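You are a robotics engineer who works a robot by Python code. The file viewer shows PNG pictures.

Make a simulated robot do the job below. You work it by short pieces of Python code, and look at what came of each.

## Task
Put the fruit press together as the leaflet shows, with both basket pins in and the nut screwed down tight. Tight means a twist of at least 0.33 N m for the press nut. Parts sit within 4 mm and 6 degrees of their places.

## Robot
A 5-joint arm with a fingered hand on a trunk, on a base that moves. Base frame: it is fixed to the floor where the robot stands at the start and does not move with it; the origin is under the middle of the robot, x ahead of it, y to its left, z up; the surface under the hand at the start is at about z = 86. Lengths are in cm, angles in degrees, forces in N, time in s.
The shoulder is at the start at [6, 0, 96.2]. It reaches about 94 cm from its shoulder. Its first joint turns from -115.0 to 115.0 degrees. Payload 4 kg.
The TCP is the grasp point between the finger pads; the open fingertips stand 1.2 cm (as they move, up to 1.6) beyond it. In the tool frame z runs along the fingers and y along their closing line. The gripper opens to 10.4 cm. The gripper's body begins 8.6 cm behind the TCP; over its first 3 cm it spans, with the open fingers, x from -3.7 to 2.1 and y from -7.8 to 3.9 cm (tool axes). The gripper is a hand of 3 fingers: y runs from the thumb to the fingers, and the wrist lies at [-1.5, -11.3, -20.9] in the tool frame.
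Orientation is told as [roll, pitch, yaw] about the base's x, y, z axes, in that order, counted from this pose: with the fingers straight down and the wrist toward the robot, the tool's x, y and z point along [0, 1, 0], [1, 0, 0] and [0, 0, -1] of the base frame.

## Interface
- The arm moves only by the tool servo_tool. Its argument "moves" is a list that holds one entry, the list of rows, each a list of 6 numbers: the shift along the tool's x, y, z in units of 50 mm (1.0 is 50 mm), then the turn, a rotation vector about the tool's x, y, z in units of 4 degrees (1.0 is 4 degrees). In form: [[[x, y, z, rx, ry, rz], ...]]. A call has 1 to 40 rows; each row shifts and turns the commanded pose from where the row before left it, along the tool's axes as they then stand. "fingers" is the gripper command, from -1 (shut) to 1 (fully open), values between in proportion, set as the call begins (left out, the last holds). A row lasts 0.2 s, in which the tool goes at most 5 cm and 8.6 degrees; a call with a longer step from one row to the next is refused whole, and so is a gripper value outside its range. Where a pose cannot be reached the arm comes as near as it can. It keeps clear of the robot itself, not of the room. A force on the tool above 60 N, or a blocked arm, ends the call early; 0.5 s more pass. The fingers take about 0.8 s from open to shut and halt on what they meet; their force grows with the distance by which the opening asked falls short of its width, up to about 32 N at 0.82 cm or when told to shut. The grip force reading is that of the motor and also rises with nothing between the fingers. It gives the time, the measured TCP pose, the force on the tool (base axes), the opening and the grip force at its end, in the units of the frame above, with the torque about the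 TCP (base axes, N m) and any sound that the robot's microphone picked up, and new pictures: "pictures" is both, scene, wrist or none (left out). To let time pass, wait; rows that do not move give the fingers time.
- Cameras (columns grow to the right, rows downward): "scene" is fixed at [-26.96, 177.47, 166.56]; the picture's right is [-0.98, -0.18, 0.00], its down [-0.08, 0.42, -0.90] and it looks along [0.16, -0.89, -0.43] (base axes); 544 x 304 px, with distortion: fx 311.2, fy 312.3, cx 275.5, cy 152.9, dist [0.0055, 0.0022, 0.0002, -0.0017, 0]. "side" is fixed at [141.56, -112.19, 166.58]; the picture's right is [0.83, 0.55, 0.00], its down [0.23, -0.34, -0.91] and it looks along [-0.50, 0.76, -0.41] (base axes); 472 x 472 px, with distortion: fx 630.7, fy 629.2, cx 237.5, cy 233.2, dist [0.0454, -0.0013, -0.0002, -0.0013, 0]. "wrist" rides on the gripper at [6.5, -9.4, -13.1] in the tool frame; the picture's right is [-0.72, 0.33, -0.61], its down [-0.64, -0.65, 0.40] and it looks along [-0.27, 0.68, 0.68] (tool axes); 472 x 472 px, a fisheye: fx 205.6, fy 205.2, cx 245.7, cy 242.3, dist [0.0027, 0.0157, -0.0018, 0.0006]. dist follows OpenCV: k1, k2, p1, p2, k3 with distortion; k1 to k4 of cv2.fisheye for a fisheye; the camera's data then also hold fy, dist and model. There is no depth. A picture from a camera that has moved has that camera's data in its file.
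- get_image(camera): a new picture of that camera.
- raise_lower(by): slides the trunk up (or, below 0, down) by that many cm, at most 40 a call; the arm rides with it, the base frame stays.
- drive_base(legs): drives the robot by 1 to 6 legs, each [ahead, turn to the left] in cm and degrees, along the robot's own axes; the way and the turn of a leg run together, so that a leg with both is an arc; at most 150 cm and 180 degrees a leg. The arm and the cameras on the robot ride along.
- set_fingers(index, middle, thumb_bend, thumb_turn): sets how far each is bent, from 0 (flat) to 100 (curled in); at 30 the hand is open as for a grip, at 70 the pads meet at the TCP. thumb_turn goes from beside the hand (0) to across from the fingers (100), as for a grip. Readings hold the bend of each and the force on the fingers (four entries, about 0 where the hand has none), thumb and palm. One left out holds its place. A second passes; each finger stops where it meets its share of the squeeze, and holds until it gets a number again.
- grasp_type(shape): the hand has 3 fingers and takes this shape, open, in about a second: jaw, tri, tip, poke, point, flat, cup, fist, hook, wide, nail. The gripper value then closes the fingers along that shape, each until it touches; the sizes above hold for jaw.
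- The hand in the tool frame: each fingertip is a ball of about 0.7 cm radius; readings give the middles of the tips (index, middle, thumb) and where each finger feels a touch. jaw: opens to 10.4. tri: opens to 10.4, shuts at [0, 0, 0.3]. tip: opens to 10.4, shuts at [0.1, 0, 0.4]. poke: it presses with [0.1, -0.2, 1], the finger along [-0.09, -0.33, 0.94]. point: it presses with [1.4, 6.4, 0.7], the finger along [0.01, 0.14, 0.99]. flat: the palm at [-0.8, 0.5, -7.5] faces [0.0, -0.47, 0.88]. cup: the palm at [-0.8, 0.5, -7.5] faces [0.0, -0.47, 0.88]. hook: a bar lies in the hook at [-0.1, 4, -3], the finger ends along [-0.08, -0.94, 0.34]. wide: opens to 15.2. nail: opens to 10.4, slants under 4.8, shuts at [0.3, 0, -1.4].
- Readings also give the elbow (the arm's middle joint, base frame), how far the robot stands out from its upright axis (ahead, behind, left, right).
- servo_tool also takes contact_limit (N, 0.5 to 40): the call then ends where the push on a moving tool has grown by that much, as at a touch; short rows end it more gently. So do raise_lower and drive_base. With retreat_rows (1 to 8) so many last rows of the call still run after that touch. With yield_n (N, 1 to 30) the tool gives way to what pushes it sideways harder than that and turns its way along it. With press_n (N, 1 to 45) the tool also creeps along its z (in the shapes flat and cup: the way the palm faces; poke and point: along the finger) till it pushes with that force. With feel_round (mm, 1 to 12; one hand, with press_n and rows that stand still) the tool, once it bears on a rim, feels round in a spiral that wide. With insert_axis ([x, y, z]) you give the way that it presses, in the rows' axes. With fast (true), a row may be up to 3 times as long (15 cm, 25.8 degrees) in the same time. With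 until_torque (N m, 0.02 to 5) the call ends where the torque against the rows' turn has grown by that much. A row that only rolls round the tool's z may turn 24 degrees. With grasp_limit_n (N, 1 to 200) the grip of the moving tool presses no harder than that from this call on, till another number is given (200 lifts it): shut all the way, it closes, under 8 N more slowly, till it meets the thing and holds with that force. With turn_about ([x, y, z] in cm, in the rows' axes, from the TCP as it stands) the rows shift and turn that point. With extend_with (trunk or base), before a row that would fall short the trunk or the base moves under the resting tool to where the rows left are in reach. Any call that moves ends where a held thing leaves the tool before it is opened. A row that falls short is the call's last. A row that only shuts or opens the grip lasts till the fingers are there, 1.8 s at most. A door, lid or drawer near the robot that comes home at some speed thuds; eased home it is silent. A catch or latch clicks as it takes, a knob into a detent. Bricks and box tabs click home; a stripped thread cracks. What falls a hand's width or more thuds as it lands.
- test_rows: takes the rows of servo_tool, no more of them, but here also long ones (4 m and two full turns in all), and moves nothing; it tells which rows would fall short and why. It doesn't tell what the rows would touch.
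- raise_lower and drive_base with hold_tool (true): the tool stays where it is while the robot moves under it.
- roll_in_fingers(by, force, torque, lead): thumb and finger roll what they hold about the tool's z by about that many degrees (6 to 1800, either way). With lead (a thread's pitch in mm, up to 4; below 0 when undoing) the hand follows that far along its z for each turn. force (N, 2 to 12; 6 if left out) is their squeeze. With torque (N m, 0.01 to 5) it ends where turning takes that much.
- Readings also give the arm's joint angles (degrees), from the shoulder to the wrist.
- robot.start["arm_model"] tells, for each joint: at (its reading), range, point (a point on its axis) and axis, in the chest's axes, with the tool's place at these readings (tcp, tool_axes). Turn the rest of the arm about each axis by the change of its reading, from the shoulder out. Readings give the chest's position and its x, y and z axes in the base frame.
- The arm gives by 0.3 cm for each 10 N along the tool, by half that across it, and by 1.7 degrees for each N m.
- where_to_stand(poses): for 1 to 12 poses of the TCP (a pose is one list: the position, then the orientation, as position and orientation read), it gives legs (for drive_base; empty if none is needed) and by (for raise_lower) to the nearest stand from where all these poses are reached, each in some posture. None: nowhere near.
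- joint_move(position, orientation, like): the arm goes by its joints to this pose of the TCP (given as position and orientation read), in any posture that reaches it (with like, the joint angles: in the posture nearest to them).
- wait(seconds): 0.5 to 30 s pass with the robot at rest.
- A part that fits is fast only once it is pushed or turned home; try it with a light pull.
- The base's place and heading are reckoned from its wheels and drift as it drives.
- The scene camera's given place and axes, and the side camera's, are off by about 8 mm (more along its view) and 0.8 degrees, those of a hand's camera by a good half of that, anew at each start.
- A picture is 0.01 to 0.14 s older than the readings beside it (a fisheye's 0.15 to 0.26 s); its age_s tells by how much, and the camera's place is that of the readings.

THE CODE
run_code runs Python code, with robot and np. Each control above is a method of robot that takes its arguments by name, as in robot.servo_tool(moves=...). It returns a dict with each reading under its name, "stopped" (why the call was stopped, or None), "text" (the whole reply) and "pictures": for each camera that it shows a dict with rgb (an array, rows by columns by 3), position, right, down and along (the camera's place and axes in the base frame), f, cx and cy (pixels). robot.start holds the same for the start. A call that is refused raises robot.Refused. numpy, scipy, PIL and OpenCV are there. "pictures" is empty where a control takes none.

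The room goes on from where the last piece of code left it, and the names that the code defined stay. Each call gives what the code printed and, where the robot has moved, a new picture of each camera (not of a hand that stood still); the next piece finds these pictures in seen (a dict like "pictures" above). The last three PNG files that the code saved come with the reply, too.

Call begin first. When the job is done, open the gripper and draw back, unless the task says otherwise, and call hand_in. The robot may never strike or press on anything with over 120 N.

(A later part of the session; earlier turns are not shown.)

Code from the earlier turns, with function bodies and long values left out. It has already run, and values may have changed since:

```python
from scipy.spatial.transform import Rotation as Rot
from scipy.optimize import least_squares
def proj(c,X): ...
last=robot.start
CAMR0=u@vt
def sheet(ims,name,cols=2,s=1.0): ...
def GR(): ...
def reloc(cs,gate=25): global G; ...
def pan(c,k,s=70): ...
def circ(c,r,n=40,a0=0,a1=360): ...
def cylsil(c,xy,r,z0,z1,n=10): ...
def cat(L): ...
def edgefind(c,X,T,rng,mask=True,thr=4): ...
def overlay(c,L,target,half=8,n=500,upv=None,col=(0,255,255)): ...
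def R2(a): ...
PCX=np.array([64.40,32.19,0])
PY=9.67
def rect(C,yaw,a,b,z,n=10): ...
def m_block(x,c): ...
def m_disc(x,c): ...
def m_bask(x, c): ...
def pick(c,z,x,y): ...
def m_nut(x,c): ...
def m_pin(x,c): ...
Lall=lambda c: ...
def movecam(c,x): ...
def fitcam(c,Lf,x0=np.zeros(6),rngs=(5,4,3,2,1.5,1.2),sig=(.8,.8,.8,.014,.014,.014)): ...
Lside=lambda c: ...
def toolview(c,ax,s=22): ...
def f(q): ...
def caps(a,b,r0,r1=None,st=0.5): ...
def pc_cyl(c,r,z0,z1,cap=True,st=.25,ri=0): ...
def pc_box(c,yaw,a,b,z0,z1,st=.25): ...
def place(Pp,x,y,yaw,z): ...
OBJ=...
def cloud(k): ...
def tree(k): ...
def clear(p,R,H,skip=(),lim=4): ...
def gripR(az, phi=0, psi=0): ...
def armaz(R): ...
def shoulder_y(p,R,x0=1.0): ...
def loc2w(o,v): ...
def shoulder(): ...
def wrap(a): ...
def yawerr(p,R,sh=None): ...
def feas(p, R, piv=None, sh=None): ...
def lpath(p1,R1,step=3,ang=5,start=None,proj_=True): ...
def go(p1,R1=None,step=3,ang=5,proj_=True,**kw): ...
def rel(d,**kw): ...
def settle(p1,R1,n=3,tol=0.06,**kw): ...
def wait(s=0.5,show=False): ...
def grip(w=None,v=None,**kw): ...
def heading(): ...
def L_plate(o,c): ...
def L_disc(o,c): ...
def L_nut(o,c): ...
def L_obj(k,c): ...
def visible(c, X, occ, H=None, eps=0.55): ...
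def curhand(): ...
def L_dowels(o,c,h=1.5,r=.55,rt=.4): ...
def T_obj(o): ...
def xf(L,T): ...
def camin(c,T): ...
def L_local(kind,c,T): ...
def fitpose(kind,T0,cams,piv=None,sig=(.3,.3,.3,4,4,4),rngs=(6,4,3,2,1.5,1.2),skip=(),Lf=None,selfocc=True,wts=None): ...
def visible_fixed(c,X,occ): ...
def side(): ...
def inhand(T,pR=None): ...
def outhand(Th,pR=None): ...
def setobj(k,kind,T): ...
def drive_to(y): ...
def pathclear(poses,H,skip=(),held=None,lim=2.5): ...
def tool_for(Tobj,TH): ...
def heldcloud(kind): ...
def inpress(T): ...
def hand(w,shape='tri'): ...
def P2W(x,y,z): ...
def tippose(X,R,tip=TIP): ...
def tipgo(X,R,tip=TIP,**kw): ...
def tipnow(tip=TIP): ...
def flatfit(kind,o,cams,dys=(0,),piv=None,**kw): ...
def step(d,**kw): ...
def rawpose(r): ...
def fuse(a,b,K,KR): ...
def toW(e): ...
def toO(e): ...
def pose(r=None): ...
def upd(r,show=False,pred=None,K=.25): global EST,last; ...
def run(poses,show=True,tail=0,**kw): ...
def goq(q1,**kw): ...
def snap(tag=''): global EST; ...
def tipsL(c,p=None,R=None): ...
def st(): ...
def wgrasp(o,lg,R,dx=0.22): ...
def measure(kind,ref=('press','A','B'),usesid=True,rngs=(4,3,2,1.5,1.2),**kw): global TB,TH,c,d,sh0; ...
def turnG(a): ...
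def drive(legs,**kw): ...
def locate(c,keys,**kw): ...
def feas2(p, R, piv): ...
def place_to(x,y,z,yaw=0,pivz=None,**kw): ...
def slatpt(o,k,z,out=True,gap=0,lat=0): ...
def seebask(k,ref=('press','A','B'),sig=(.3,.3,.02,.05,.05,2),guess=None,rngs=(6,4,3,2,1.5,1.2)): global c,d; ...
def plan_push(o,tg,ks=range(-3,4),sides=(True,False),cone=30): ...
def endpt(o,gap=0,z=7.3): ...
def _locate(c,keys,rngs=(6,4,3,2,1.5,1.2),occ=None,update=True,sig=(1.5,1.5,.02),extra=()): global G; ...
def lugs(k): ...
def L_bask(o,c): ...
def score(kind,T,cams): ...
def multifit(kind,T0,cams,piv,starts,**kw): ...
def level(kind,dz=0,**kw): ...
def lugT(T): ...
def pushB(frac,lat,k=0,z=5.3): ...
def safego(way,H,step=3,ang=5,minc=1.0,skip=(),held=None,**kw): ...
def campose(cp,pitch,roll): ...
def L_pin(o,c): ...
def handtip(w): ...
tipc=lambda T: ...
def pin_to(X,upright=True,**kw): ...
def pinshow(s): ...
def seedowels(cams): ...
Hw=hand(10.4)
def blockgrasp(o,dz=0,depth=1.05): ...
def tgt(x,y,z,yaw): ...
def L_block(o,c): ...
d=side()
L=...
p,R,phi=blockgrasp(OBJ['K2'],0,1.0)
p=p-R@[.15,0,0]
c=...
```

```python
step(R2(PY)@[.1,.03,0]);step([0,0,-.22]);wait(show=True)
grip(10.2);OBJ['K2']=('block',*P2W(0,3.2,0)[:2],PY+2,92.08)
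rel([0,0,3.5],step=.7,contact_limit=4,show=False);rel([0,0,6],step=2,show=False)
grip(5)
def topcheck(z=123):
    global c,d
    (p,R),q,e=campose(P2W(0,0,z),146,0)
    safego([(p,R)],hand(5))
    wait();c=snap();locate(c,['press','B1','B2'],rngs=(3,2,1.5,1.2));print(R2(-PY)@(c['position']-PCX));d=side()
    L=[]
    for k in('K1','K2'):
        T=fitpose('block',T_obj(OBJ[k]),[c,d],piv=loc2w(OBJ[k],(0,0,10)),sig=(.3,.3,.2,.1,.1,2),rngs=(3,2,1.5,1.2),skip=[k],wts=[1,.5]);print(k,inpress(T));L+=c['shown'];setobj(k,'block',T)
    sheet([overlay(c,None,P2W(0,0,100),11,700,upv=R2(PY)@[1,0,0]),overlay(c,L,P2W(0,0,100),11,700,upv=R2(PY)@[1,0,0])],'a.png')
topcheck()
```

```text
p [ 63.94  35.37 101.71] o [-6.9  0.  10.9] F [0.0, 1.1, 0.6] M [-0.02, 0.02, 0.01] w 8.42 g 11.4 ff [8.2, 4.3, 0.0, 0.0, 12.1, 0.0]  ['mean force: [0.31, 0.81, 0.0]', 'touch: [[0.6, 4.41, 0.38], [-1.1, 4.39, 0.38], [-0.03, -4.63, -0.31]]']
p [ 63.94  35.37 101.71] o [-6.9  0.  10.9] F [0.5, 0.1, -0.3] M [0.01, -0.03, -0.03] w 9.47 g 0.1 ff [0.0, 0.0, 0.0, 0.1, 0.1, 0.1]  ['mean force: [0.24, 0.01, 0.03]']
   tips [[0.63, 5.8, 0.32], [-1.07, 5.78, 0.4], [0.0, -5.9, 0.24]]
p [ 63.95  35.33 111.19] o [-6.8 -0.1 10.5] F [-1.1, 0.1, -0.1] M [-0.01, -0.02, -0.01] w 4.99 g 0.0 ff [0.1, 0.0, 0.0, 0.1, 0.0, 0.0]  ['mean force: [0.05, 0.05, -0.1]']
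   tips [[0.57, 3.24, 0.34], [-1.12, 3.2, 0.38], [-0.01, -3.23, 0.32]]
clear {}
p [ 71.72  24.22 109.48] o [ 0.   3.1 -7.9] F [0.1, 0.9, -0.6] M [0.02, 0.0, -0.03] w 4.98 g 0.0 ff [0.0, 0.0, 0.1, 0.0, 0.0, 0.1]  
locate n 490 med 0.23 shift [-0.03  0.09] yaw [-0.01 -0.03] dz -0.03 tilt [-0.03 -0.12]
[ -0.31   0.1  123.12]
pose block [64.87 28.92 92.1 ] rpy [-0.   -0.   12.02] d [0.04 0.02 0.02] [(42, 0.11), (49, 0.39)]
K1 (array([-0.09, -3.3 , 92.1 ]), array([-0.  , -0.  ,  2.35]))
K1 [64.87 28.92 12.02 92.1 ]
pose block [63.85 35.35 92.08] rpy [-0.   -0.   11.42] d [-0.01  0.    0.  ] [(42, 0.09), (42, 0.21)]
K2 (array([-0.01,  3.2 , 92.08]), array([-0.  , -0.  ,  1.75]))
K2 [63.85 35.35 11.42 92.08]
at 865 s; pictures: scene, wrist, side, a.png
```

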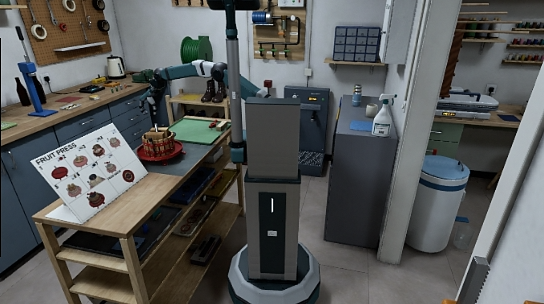

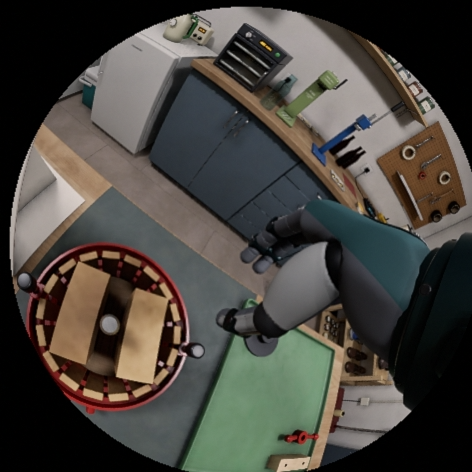

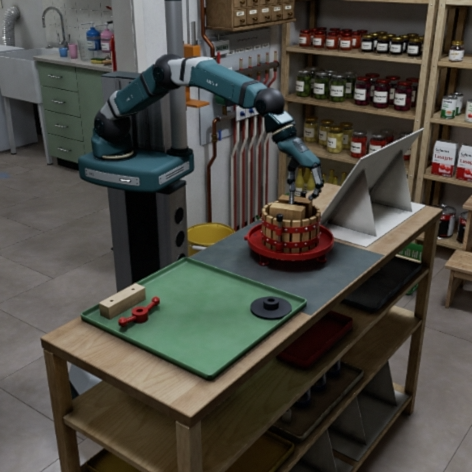

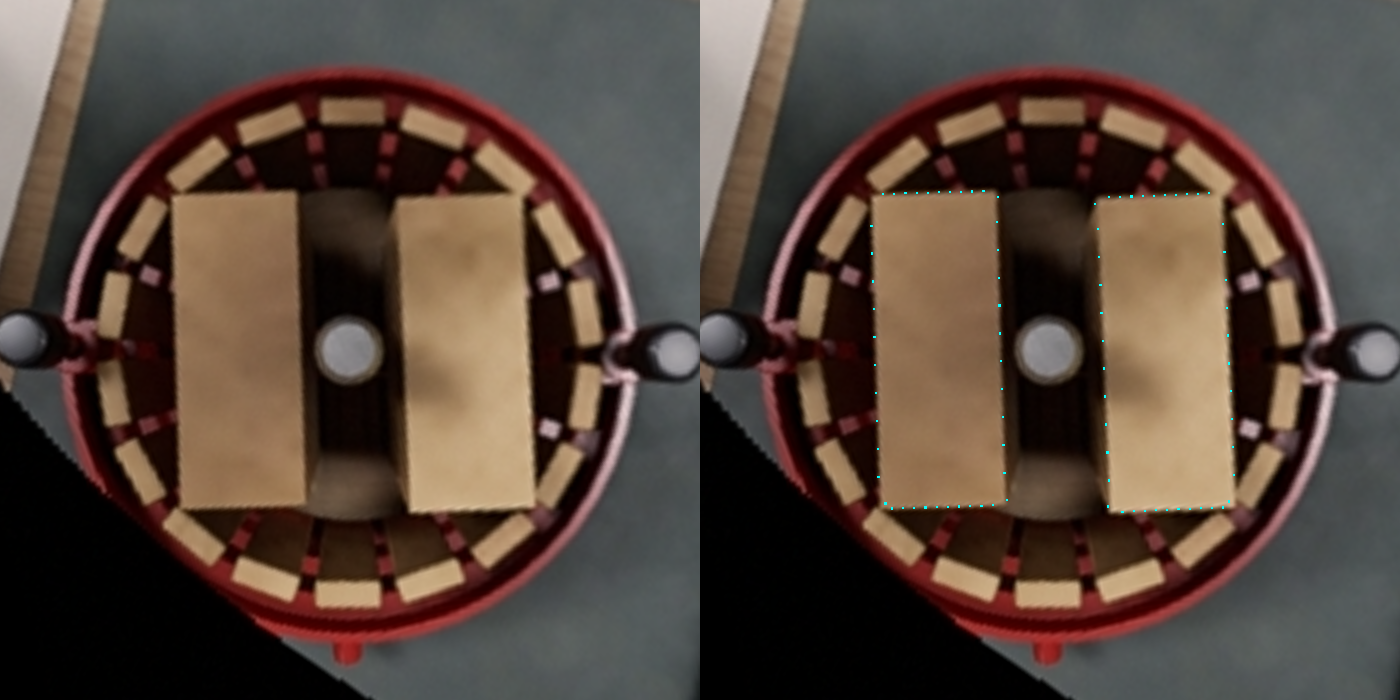

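```python
p,R=pose();safego([((68,19,111),gripR(-10))],hand(5))
drive_to(19)
c=snap();reloc(c);locate(c,['press','disc','nut','B1','B2'],rngs=(5,4,3,2,1.5,1.2))
grip(5.4);Hd=hand(5.4)
PD=np.array([-.15,0,.35]);Xd=np.array([75.57,2.61,88.12]);RD=gripR(-12)
p,RD=tippose(Xd+[0,0,3.5],RD,PD)
safego([((p[0],p[1],104),RD),(p,RD)],Hd)
wait();c=snap();locate(c,['disc','press','nut'],rngs=(4,3,2,1.5,1.2));sh0=c['shown'];d=side()
T=fitpose('disc',T_obj(OBJ['disc']),[c,d],sig=(.3,.3,.05,.05,.05,.01),rngs=(3,2,1.5,1.2),skip=['disc'],wts=[1,.5])
sheet([overlay(c,None,Xd,7,700),overlay(c,c['shown']+tipsL(c),Xd,7,700),overlay(d,None,Xd,8,700),overlay(d,d['shown']+tipsL(d),Xd,8,700)],'a.png')
```

```text
clear {}
p [ 67.98  19.03 110.98] o [  0.    0.  -12.5] F [0.1, -0.7, -0.2] M [-0.01, -0.04, 0.02] w 4.98 g 0.1 ff [0.0, 0.0, 0.0, 0.1, 0.1, 0.1]  
drive None base [ -0.68  25.06 115.4 ] heading -83.62 shoulder [-0.01 19.1 ] []
reloc n 64 inl 49 med 0.52 G [0.28 0.15] 0.72 tcp shift [0.17 0.   0.  ]
locate n 348 med 0.24 shift [-0.04 -0.04] yaw [0.09 0.  ] dz 0.04 tilt [ 0.09 -0.04]
p [ 69.73   5.47 111.06] o [  0.1  -0.1 -12. ] F [-0.1, -0.3, -0.1] M [0.0, -0.02, -0.01] w 5.27 g 0.1 ff [0.0, 0.0, 0.0, 0.1, 0.0, 0.1]  ['mean force: [0.03, 0.16, -0.4]']
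   tips [[0.61, 3.35, 0.47], [-1.1, 3.35, 0.32], [0.07, -3.45, 0.31]]
clear {'disc': (2.46, (-0.8, 3.4, 0.4), (75.6, 2.8, 92.0))}
p [75.54  2.68 91.9 ] o [  0.   0. -13.] F [0.1, -0.2, 0.0] M [-0.02, -0.01, 0.01] w 5.27 g 0.0 ff [0.0, 0.0, 0.1, 0.0, 0.1, 0.1]  
locate n 73 med 0.45 shift [ 0.11 -0.02] yaw [0. 0.] dz -0.07 tilt [0.01 0.01]
pose disc [75.54  2.65 86.35] rpy [-0. -0.  0.] d [-0.03  0.04  0.05] [(73, 0.34), (76, 0.38)]
at 872 s; pictures: scene, wrist, side, a.png
```

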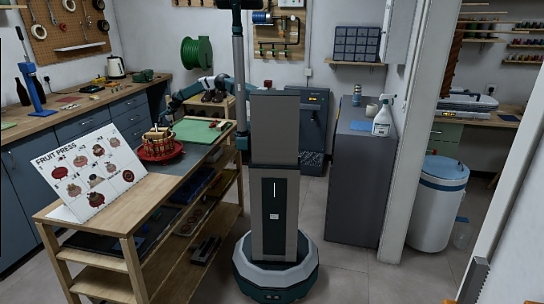

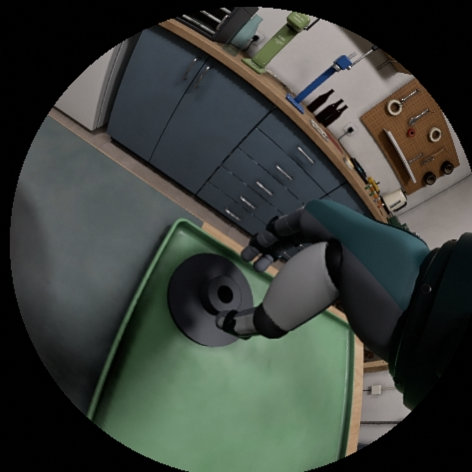

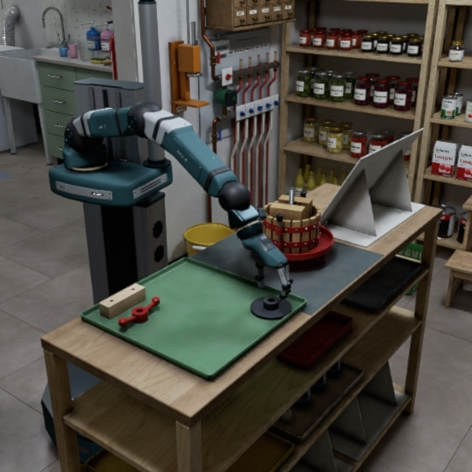

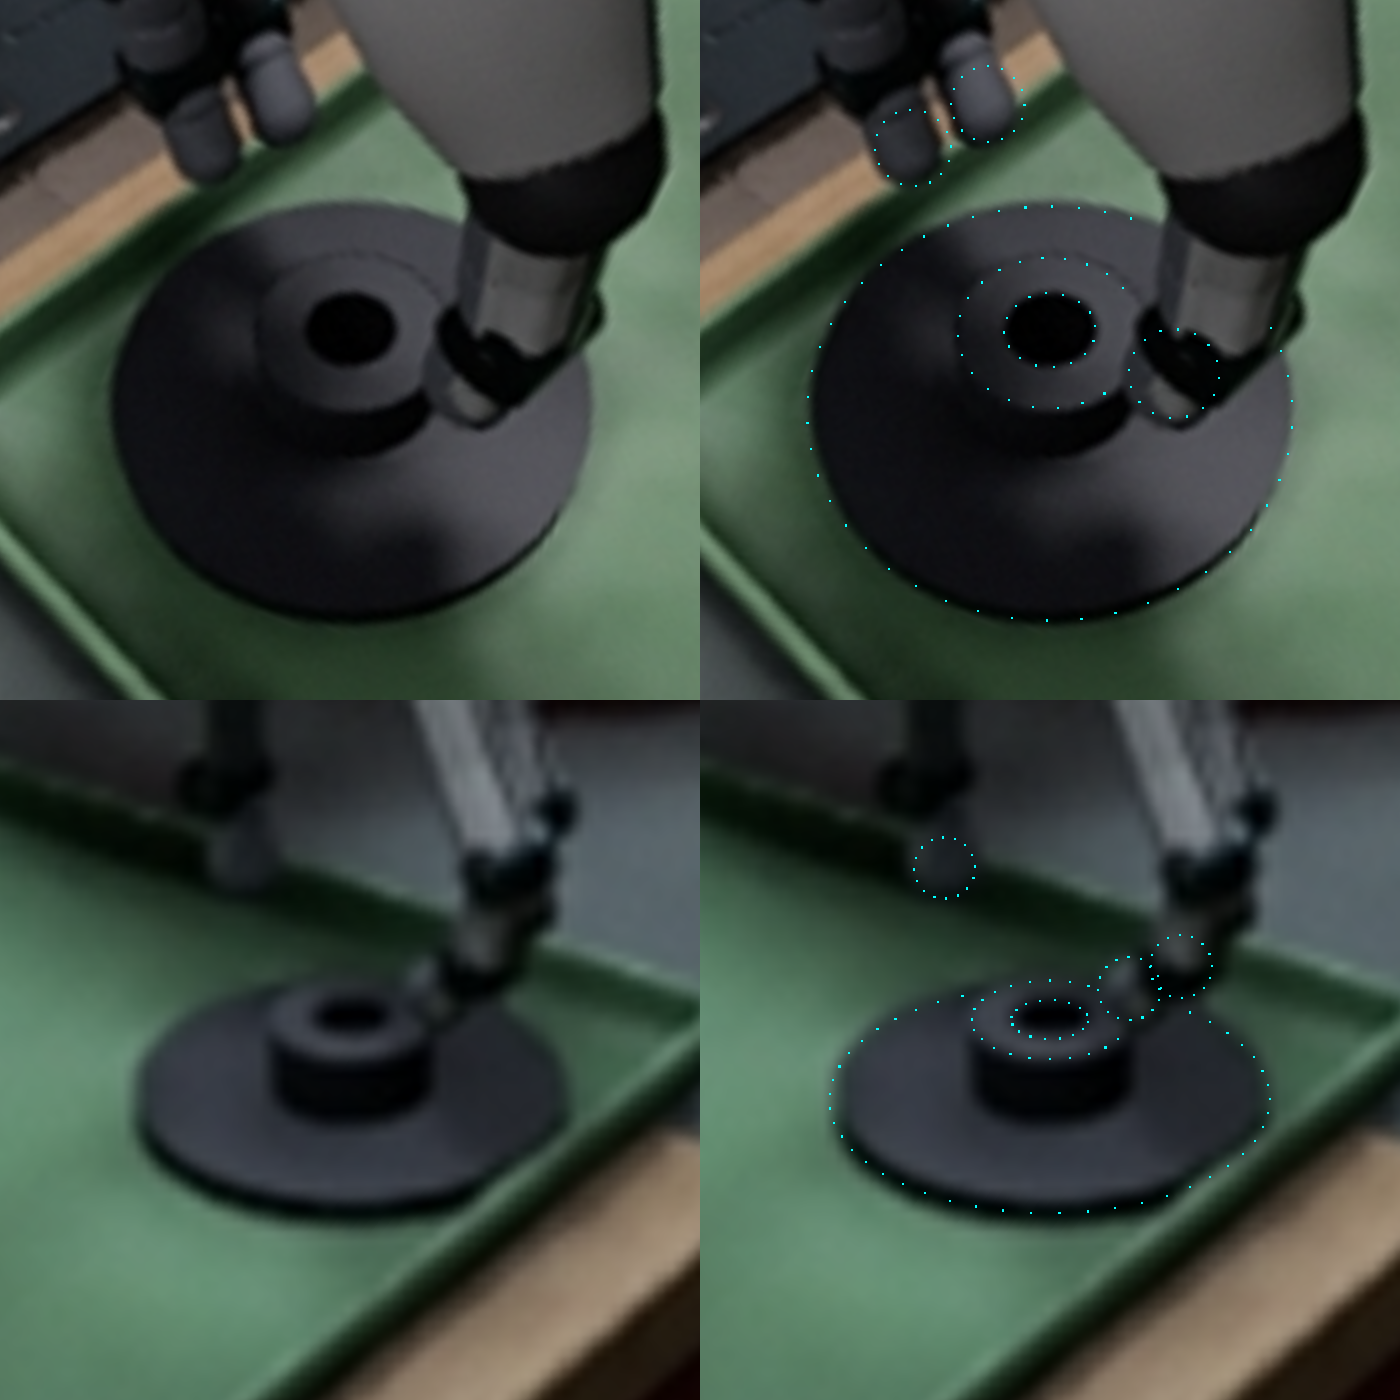

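```python
def m_disc2(x,c):
    cx,cy,z0,z1,r1,z2,r2,r3=x;a=np.degrees(np.arctan2(c['position'][1]-cy,c['position'][0]-cx))
    return [circ((cx,cy,z1),r1,36,a+95,a+265),circ((cx,cy,z0),r1,30,a-70,a+70),circ((cx,cy,z2),r2,16,a-80,a+80),circ((cx,cy,z2),r3,16),circ((cx,cy,z1),r2,12,a-60,a+60)]
def pfit(model,x0,sg,cams,wts,rngs=(3,2,1.5,1.2),occ=()):
    x=np.array(x0,float);sg=np.array(sg,float)
    for rng in rngs:
        ob=[]
        for c in cams:
            X,Tn=cat(model(x,c));v=visible(c,X,list(occ) or [np.array([[0,0,0.]])],c['H']) if c['model']=='fisheye' else visible_fixed(c,X,list(occ) or [np.array([[0,0,0.]])])
            ob.append((v,edgefind(c,X[v],Tn[v],rng if c['model']=='fisheye' else max(1.2,.7*rng),False)))
        def res(x): return [((proj(c,cat(model(x,c))[0][v])-o[0])*o[1]).sum(1)[o[2]] for c,(v,o) in zip(cams,ob)]
        k=rng/4
        x=least_squares(lambda x:np.r_[np.concatenate([w*np.sign(r)*k*np.sqrt(np.log1p((r/k)**2))/.7 for r,w in zip(res(x),wts)]),(x-x0)/sg],x,x_scale=sg).x
    print('pfit',x,[(len(r),np.median(np.abs(r)).round(2)) for r in res(x)]);return x
xD=pfit(m_disc2,[75.54,2.65,86.55,87.25,4.95,88.9,1.8,.87],[.3]*8,[c,d],[1,.6])
im=[overlay(c,m_disc2(xD,c),Xd,7,700),overlay(d,m_disc2(xD,d),Xd,8,700)]
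Xd=np.array([xD[0],xD[1],88.1])
tipgo(Xd+[0,0,1.5],RD,PD,step=.7,show=False);tipgo(Xd,RD,PD,step=.15,contact_limit=3);wait(show=True)
sheet(im,'a.png')
```

```text
pfit [75.51  2.65 86.48 87.16  4.97 88.96  1.84  0.88] [(92, np.float64(0.11)), (103, np.float64(0.11))]
p [75.54  2.8  88.45] o [  0.  -0. -13.] F [-0.4, 0.8, 1.5] M [-0.05, -0.05, 0.03] w 5.27 g 0.0 ff [0.0, 1.7, 0.0, 0.0, 0.0, 0.0]  ['touch: [-, [-0.95, 3.32, 1.21], -]']
p [75.54  2.8  88.45] o [  0.  -0. -13.] F [0.2, 0.5, 2.3] M [-0.01, -0.07, -0.01] w 5.27 g 0.0 ff [0.2, 1.5, 0.0, 0.0, 0.2, 0.0]  ['mean force: [-0.07, -0.13, 1.68]', 'touch: [-, [-0.96, 3.35, 1.23], -]']
at 876 s; pictures: scene, wrist, side, a.png
```

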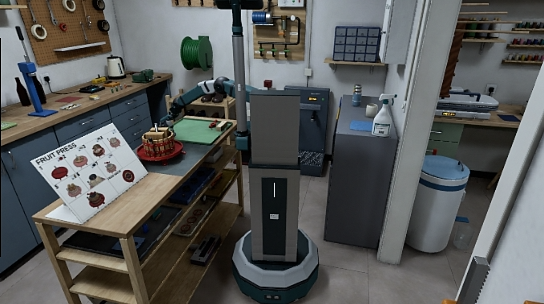

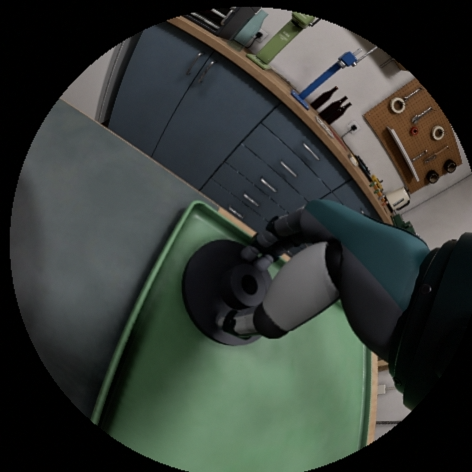

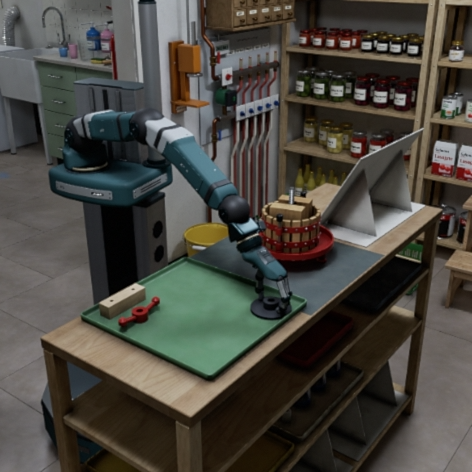

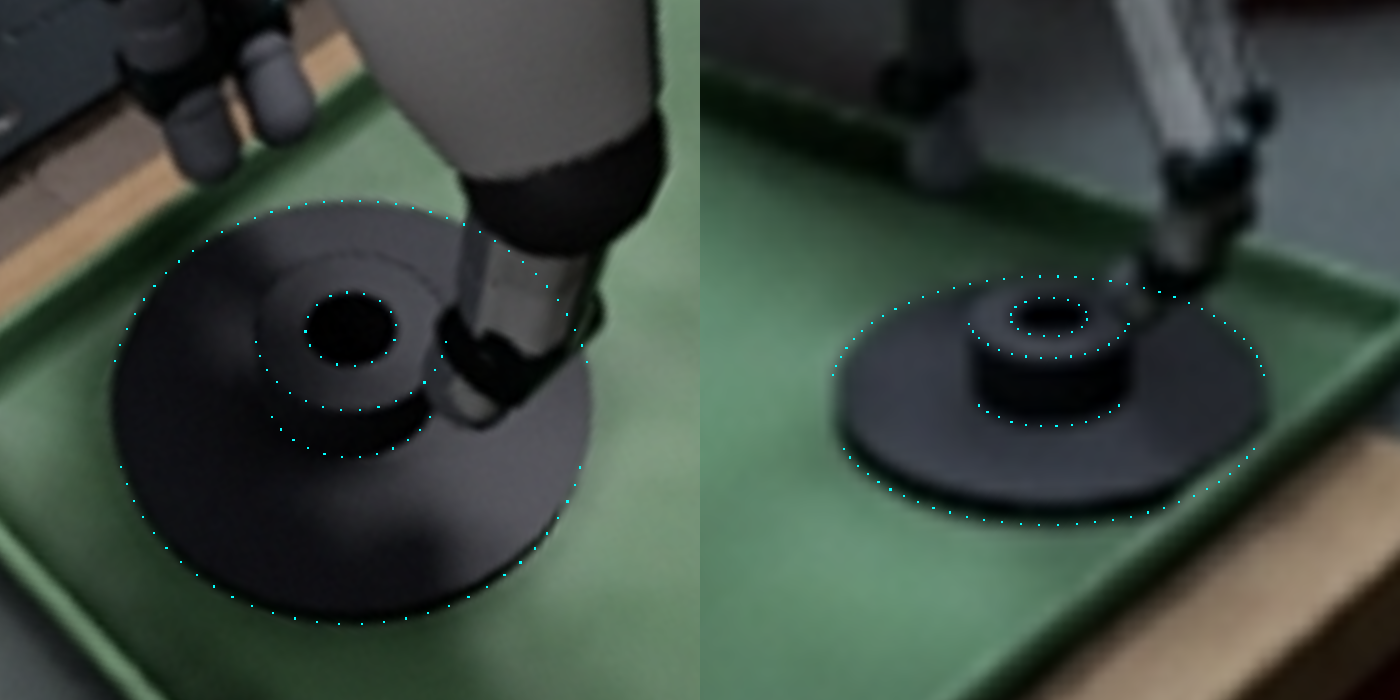

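```python
def L_disc(o,c): return m_disc2([o[1],o[2],o[4]+.18,o[4]+.87,4.97,o[4]+2.65,1.84,.88],c)
OBJ['disc']=('disc',xD[0],xD[1],0,86.3)
step([0,0,.15])
grip(v=-1,grasp_limit_n=14);wait(1,show=True);zpick=pose()[0][2]
oD=OBJ.pop('disc');TH=inhand(T_obj(oD))
rel([0,0,2],step=.4);wait(show=True);print(last['fingertips'])
wait();c=snap();d=side()
TB=fitpose('disc',outhand(TH),[c,d],piv=pose()[0],sig=(.3,.3,.3,4,4,.01),rngs=(4,3,2,1.5,1.2),wts=[1,.5]);TH=inhand(TB);print(TH[0])
X=TB[0]+[0,0,1.5]
sheet([overlay(c,c['shown']+tipsL(c),X,7,700),overlay(d,d['shown']+tipsL(d),X,8,700)],'a.png')
```

```text
p [75.55  2.81 88.48] o [  0.1  -0.  -13. ] F [1.2, 0.0, -0.2] M [0.0, 0.02, -0.03] w 2.95 g 9.5 ff [5.7, 4.3, 0.0, 0.1, 8.8, 0.0]  ['mean force: [0.51, -0.18, 0.13]', 'touch: [[0.53, 1.58, 0.34], [-0.96, 1.57, 0.41], [-0.17, -1.82, 0.34]]']
   tips [[0.64, 2.16, 0.36], [-1.13, 2.06, 0.3], [-0.04, -2.31, 0.24]]
p [75.55  2.81 88.48] o [  0.1  -0.  -13. ] F [0.5, 0.4, 0.7] M [0.01, -0.05, 0.03] w 2.83 g 10.1 ff [6.2, 4.2, 0.1, 0.1, 8.6, 0.0]  ['mean force: [1.51, 0.39, 0.03]', 'touch: [[0.38, 1.65, 0.39], [-0.96, 1.56, 0.34], [-0.2, -1.76, 0.38]]']
p [75.54  2.95 90.61] o [  0.1  -0.  -13.1] F [0.3, 0.2, -5.6] M [0.02, -0.02, -0.06] w 2.67 g 14.0 ff [8.2, 5.1, 0.0, 0.1, 11.6, 0.0]  ['touch: [[0.41, 1.68, 0.35], [-0.89, 1.71, 0.45], [-0.27, -1.84, 0.27]]']
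p [75.54  2.95 90.61] o [  0.1  -0.  -13.1] F [0.2, 0.6, -5.0] M [0.03, 0.0, 0.01] w 2.67 g 14.1 ff [8.2, 5.2, 0.0, 0.0, 11.6, 0.1]  ['mean force: [-0.27, 0.02, -5.12]', 'touch: [[0.42, 1.61, 0.44], [-0.93, 1.77, 0.44], [-0.15, -1.84, 0.31]]']
[[0.65, 2.0, 0.4], [-1.06, 2.19, 0.37], [-0.04, -2.31, 0.24]]
pose disc [75.49  2.67 88.33] rpy [ 0.75 -0.18 -0.06] d [-0.01 -0.11 -0.1 ] [(61, 0.11), (70, 0.47)]
[-0.25  0.01  2.28]
at 882 s; pictures: scene, wrist, side, a.png
```

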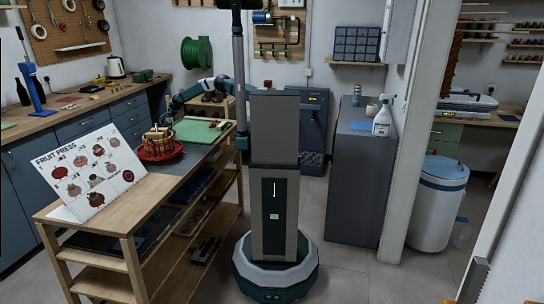

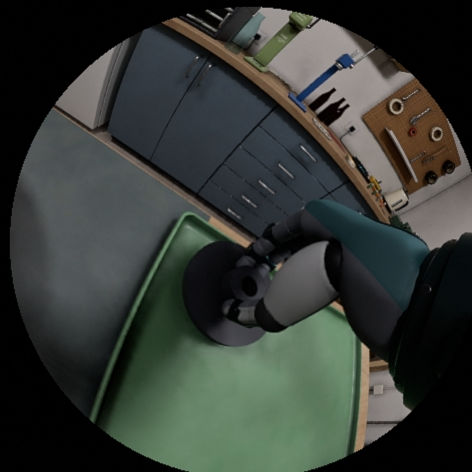

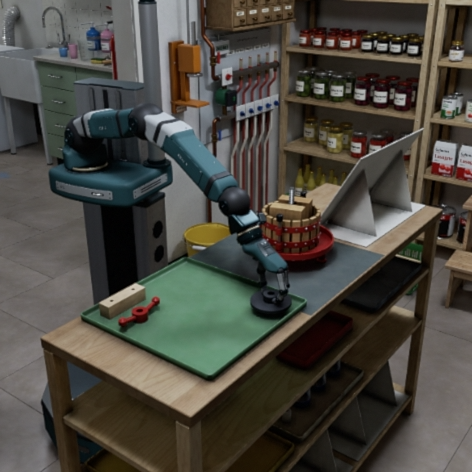

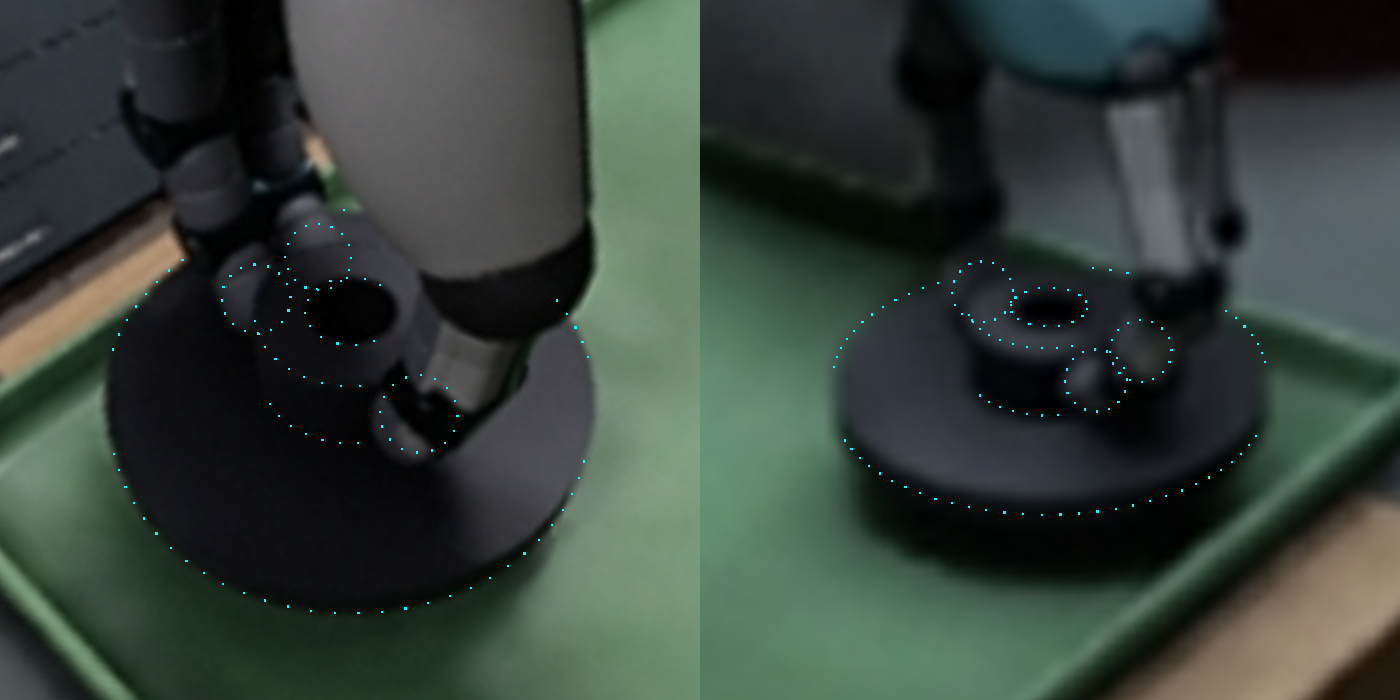

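```python
grip(v=-1,grasp_limit_n=18);wait(2.5,show=True)
def seeheld(kind,ref=None,sig=(.3,.3,.3,3,3,.01),rngs=(3,2,1.5,1.2),piv=None):
    global c,d,TB,TH,sh0
    wait();c=snap();sh0=[]
    if ref: locate(c,list(ref),rngs=(3,2,1.5,1.2),extra=[heldcloud(kind)]);sh0=c['shown']
    d=side();TB=fitpose(kind,outhand(TH),[c,d],piv=pose()[0],sig=sig,rngs=rngs,wts=[1,.5]);TH=inhand(TB);print('  in hand',TH[0],'in press',*inpress(TB),last['fingertips'])
seeheld('disc')
wait(3,show=True);seeheld('disc')
```

```text
p [75.53  2.91 90.61] o [  0.1   0.  -13.1] F [-0.1, -0.5, -4.9] M [0.03, -0.06, 0.01] w 2.7 g 18.3 ff [10.1, 5.4, 0.1, 0.0, 14.8, 0.1]  ['mean force: [-0.22, -0.41, -5.63]', 'touch: [[0.55, 1.56, 0.42], [-1.07, 1.68, 0.46], [-0.18, -1.86, 0.21]]']
   tips [[0.59, 1.93, 0.44], [-1.06, 2.19, 0.37], [-0.04, -2.31, 0.24]]
p [75.53  2.91 90.61] o [  0.1   0.  -13.1] F [0.4, -0.4, -5.3] M [0.01, -0.04, 0.01] w 2.66 g 17.6 ff [9.9, 5.4, 0.0, 0.0, 14.9, 0.0]  ['mean force: [0.01, 0.03, -5.58]', 'touch: [[0.49, 1.46, 0.46], [-1.04, 1.63, 0.37], [-0.21, -1.73, 0.26]]']
pose disc [75.49  2.69 88.31] rpy [ 1.64 -0.52 -0.07] d [-0.01  0.01 -0.01] [(63, 0.19), (79, 0.37)]
  in hand [-0.2   0.01  2.3 ] in press [  5.97 -30.94  88.31] [ 1.64 -0.52 -9.74] [[0.59, 1.93, 0.44], [-1.06, 2.19, 0.37], [-0.04, -2.31, 0.24]]
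p [75.53  2.88 90.61] o [  0.1   0.  -13.1] F [0.2, 0.5, -5.1] M [0.02, -0.05, 0.0] w 2.67 g 17.4 ff [11.6, 7.0, 0.0, 0.0, 15.8, 0.0]  ['mean force: [-0.1, -0.06, -5.47]', 'touch: [[0.39, 1.53, 0.43], [-0.92, 1.66, 0.43], [-0.24, -1.91, 0.26]]']
pose disc [75.45  2.65 88.34] rpy [ 1.12 -0.45 -0.06] d [-0.03 -0.    0.03] [(61, 0.14), (74, 0.43)]
  in hand [-0.23 -0.02  2.27] in press [  5.93 -30.98  88.34] [ 1.12 -0.45 -9.73] [[0.48, 1.83, 0.49], [-1.08, 1.98, 0.36], [-0.04, -2.31, 0.24]]
at 889 s; pictures: scene, wrist, side
```

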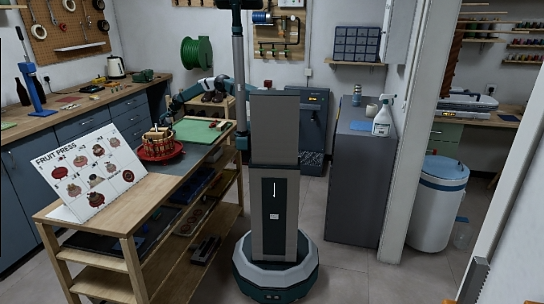

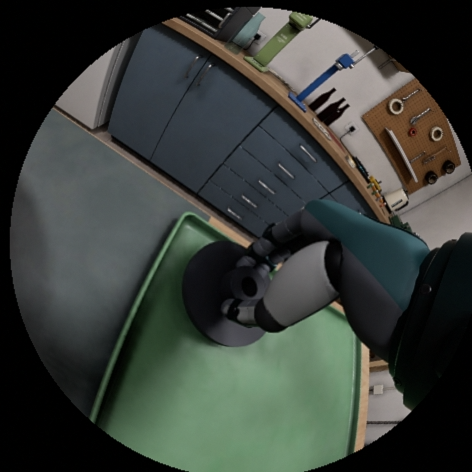

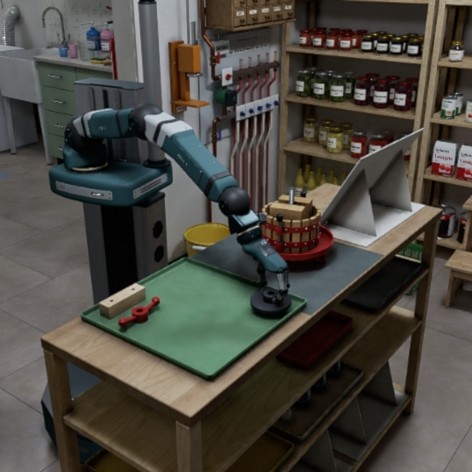

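```python
def held_to(X,lz=0,upright=True,run_=True,Rz=None,**kw):
    T=outhand(TH);p,R=pose();zc=T[1][:,2];Q=np.eye(3)
    if upright:
        ax=np.cross(zc,[0,0,1]);Q=Rot.from_rotvec(ax).as_matrix()
    pp,RR=tippose(X,Q@R,TH[0]+TH[1]@[0,0,lz])
    return go(pp,RR,**kw) if run_ else (pp,RR)
Hd=hand(3.4);p,R=pose()
if safego([((p[0]-1,p[1],97),R),((70,9,108),R),((67,20,111),gripR(0)),held_to(P2W(0,0,108.6),run_=False)],Hd,step=2,ang=3,held=('disc',TH)):
    seeheld('disc',ref=('press','B1','B2','K1','K2'))
    held_to(P2W(0,0,107.0),step=.5,ang=1,contact_limit=3)
    seeheld('disc',ref=('press','B1','B2','K1','K2'))
    X=P2W(0,0,107)
    sheet([overlay(c,c['shown']+sh0,X,11,700),overlay(d,d['shown']+cylsil(d,PCX[:2],.72,102.5,106.5,6),X,8,700)],'a.png')
```

```text
clear {'h_press': (2.15, (65.5, 27.1, 110.9))}
p [ 64.53  32.61 110.78] o [-1.1  0.2 12.4] F [0.4, -0.4, -5.8] M [0.02, 0.04, -0.01] w 2.64 g 18.0 ff [9.1, 6.3, 0.0, 0.1, 14.7, 0.1]  ['touch: [[0.34, 1.46, 0.47], [-0.98, 1.62, 0.37], [-0.16, -1.75, 0.39]]']
locate n 340 med 0.2 shift [ 0.01 -0.07] yaw [-0.05 -0.29] dz -0.12 tilt [-0.03 -0.03]
pose disc [ 64.53  32.28 108.29] rpy [ 1.91 -0.12 25.16] d [ 0.05 -0.08 -0.07] [(69, 0.17), (87, 0.28)]
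  in hand [-0.24 -0.    2.35] in press [  0.14   0.07 108.29] [ 1.91 -0.12 15.49] [[0.54, 1.94, 0.43], [-1.03, 2.17, 0.43], [-0.04, -2.31, 0.24]]
p [ 64.29  32.51 109.33] o [-2.9 -0.  15. ] F [0.8, -0.6, -5.4] M [0.01, -0.02, 0.0] w 2.64 g 17.9 ff [9.1, 6.2, 0.0, 0.0, 14.8, 0.0]  ['touch: [[0.4, 1.49, 0.41], [-0.96, 1.62, 0.38], [-0.2, -1.76, 0.34]]']
locate n 350 med 0.21 shift [0.03 0.05] yaw [-0.04 -0.25] dz -0.05 tilt [ 0. -0.]
pose disc [ 64.39  32.23 106.95] rpy [ 0.4   0.1  27.71] d [-0.    0.    0.01] [(69, 0.15), (87, 0.18)]
  in hand [-0.22 -0.01  2.34] in press [ -0.01   0.04 106.95] [ 0.4   0.1  18.04] [[0.54, 1.94, 0.43], [-1.03, 2.17, 0.43], [-0.04, -2.31, 0.24]]
at 897 s; pictures: scene, wrist, side, a.png
```

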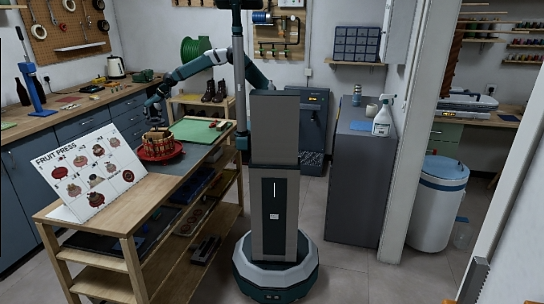

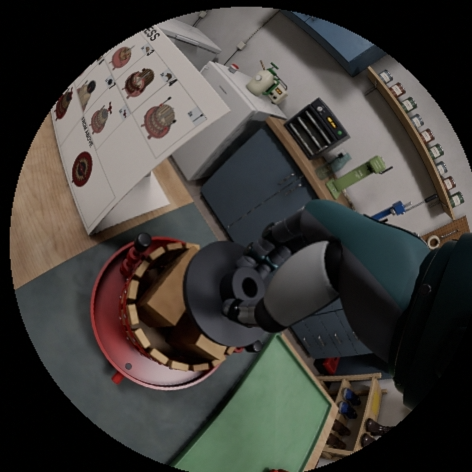

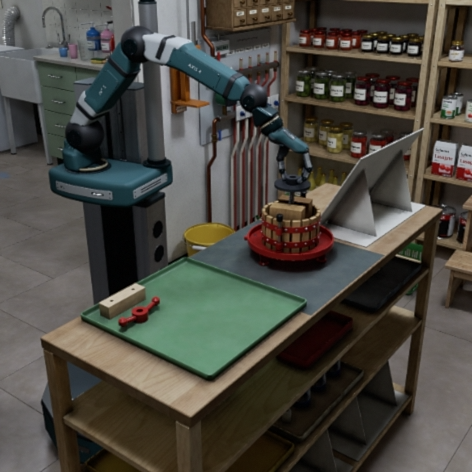

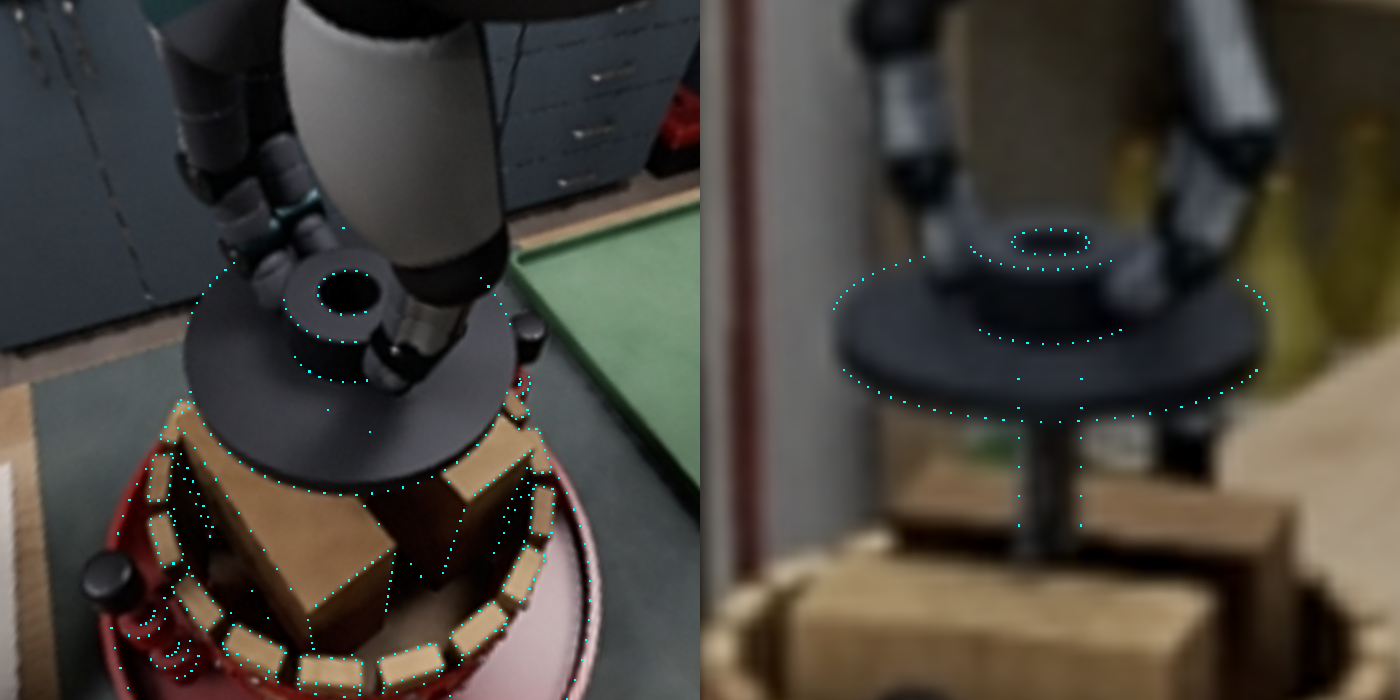

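```python
rel([0,0,-5.4],step=.25,contact_limit=4);wait(show=True)
seeheld('disc',ref=('press','B1','B2','K1','K2'))
X=P2W(0,0,104)
sheet([overlay(c,c['shown']+sh0,X,11,700),overlay(d,d['shown']+cylsil(d,PCX[:2],.72,104.5,106.5,6),X,8,700)],'a.png')
```

```text
p [ 64.33  32.47 104.5 ] o [-3.4  0.2 15.6] F [-0.3, 0.8, -3.8] M [0.01, 0.01, -0.01] w 2.64 g 18.6 ff [9.3, 7.7, 0.1, 0.0, 16.4, 0.1] STOP stopped in row 22: the force on the tool changed by as much as was ask ['touch: [[0.44, 1.42, 0.37], [-0.85, 1.6, 0.33], [-0.12, -1.81, 0.35]]']
p [ 64.33  32.47 104.5 ] o [-3.4  0.2 15.6] F [-0.1, 1.2, -3.3] M [0.04, -0.02, -0.02] w 2.64 g 17.8 ff [9.2, 7.7, 0.1, 0.0, 16.2, 0.1]  ['mean force: [-0.52, 0.66, -3.99]', 'touch: [[0.44, 1.42, 0.5], [-0.94, 1.64, 0.37], [-0.12, -1.76, 0.32]]']
locate n 390 med 0.21 shift [0.   0.05] yaw [-0.06 -0.34] dz -0.14 tilt [ 0.01 -0.01]
pose disc [ 64.38  32.15 102.02] rpy [-0.12  0.02 28.16] d [-0.04 -0.03 -0.05] [(61, 0.18), (79, 0.13)]
  in hand [-0.24 -0.04  2.38] in press [ -0.03  -0.03 102.02] [-0.12  0.02 18.49] [[0.58, 1.83, 0.37], [-1.17, 2.03, 0.39], [-0.04, -2.31, 0.24]]
at 903 s; pictures: scene, wrist, side, a.png
```

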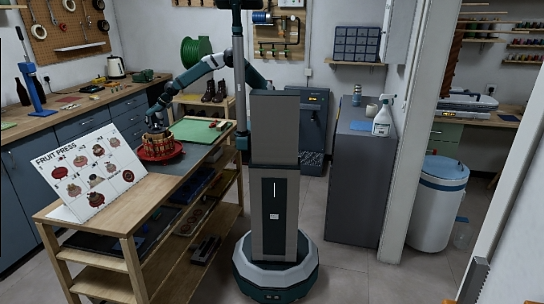

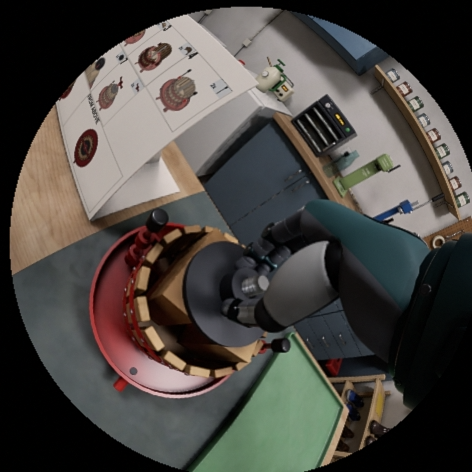

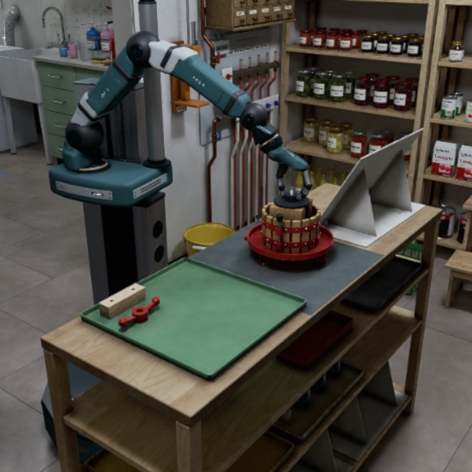

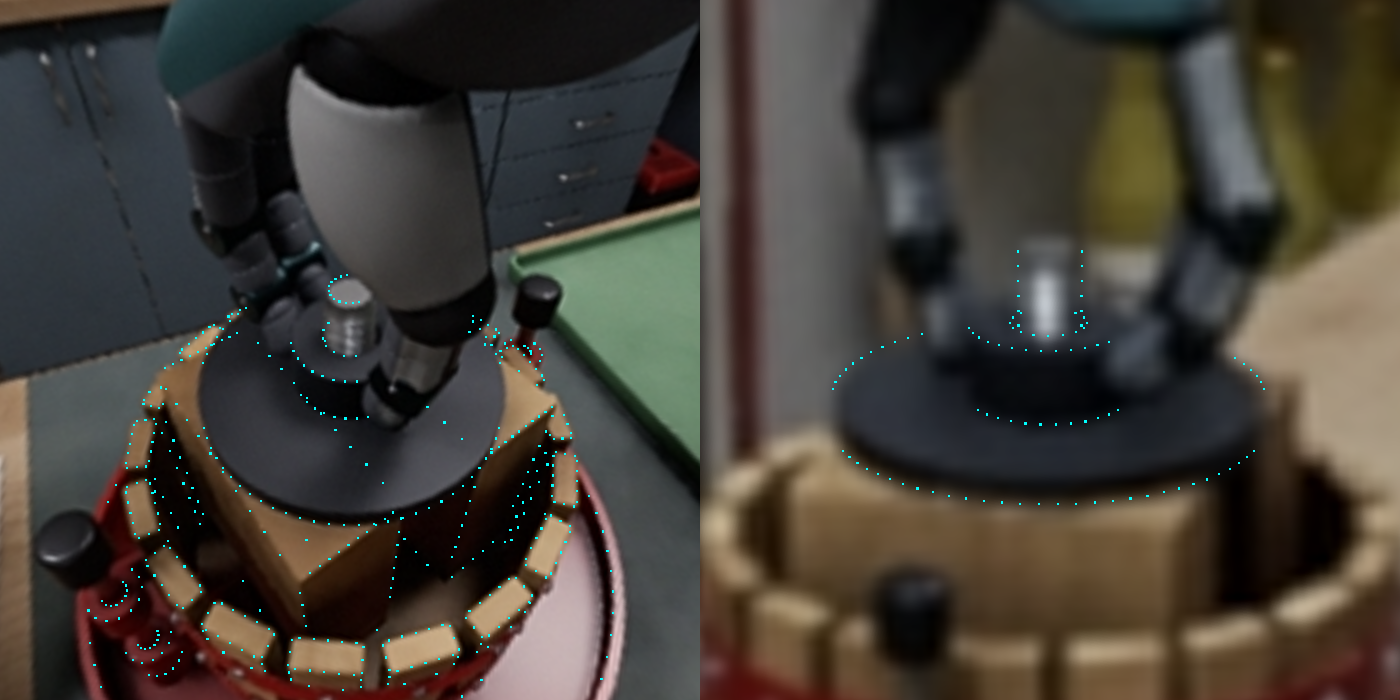

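```python
step([0,0,-.1]);wait(show=True)
grip(5.4);OBJ['disc']=('disc',*PCX[:2],0,102.0)
rel([0,0,4.5],step=.8,contact_limit=4,show=False)
wait();c=snap();locate(c,['press','B1','B2','K1','K2'],rngs=(3,2,1.5,1.2));d=side()
T=fitpose('disc',T_obj(OBJ['disc']),[c,d],sig=(.2,.2,.2,1,1,.01),rngs=(3,2,1.5,1.2),skip=['disc'],wts=[1,.5]);print(inpress(T))
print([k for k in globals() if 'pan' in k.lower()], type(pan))
import glob;print(glob.glob('*.png'))
for pitch,roll,cp in ((143,0,P2W(-5,-4,111)),(125,0,P2W(-5,-3,109)),(110,0,P2W(-5,-2,108.5)),(110,-20,P2W(-5,-1,108.5)),(143,0,P2W(-5,8,116))):
    (p,R),q,e=campose(cp,pitch,roll);v=P2W(0,0,105.5)-cp;v/=np.linalg.norm(v);print(p,q.round(0),round(e,2),np.degrees(np.arccos(v@R@CAMR0[:,2])).round(0),clear(p,R,Hd))
sheet([overlay(c,None,P2W(0,0,105),3,700),overlay(c,c['shown'],P2W(0,0,103),11,700)],'a.png')
```

```text
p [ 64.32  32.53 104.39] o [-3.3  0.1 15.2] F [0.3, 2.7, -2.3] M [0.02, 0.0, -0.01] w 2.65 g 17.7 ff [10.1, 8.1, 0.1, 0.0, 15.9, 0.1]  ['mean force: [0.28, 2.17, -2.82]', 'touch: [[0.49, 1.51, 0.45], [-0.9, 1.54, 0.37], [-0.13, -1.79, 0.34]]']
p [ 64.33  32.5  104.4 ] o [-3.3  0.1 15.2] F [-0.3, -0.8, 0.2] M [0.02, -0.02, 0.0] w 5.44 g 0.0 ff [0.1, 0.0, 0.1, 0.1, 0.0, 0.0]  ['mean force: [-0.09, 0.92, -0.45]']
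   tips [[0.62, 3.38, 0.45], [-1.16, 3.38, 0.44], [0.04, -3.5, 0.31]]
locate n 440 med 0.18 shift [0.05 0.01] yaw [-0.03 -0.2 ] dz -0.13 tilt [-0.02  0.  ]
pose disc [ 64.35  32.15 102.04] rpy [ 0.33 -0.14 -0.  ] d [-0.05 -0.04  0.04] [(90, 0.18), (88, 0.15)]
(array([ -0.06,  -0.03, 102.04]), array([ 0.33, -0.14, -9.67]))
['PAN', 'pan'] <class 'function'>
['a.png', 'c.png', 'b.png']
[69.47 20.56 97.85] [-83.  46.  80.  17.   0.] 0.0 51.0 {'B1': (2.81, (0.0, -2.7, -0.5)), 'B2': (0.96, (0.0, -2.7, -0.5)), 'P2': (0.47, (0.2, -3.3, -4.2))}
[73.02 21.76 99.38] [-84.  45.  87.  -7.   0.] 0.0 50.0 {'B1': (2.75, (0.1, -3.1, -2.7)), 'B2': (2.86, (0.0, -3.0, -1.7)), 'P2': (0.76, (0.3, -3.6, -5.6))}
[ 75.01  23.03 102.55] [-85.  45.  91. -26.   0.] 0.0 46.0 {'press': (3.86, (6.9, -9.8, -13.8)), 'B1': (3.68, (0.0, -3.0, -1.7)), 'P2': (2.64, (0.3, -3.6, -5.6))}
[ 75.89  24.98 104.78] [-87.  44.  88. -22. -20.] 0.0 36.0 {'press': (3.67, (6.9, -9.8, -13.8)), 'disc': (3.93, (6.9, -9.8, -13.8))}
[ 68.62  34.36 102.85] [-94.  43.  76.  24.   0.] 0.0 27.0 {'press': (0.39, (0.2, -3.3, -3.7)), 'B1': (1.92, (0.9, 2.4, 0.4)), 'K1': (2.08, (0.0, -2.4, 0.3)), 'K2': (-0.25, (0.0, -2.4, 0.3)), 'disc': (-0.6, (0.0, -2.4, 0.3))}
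at 909 s; pictures: scene, wrist, side, a.png
```

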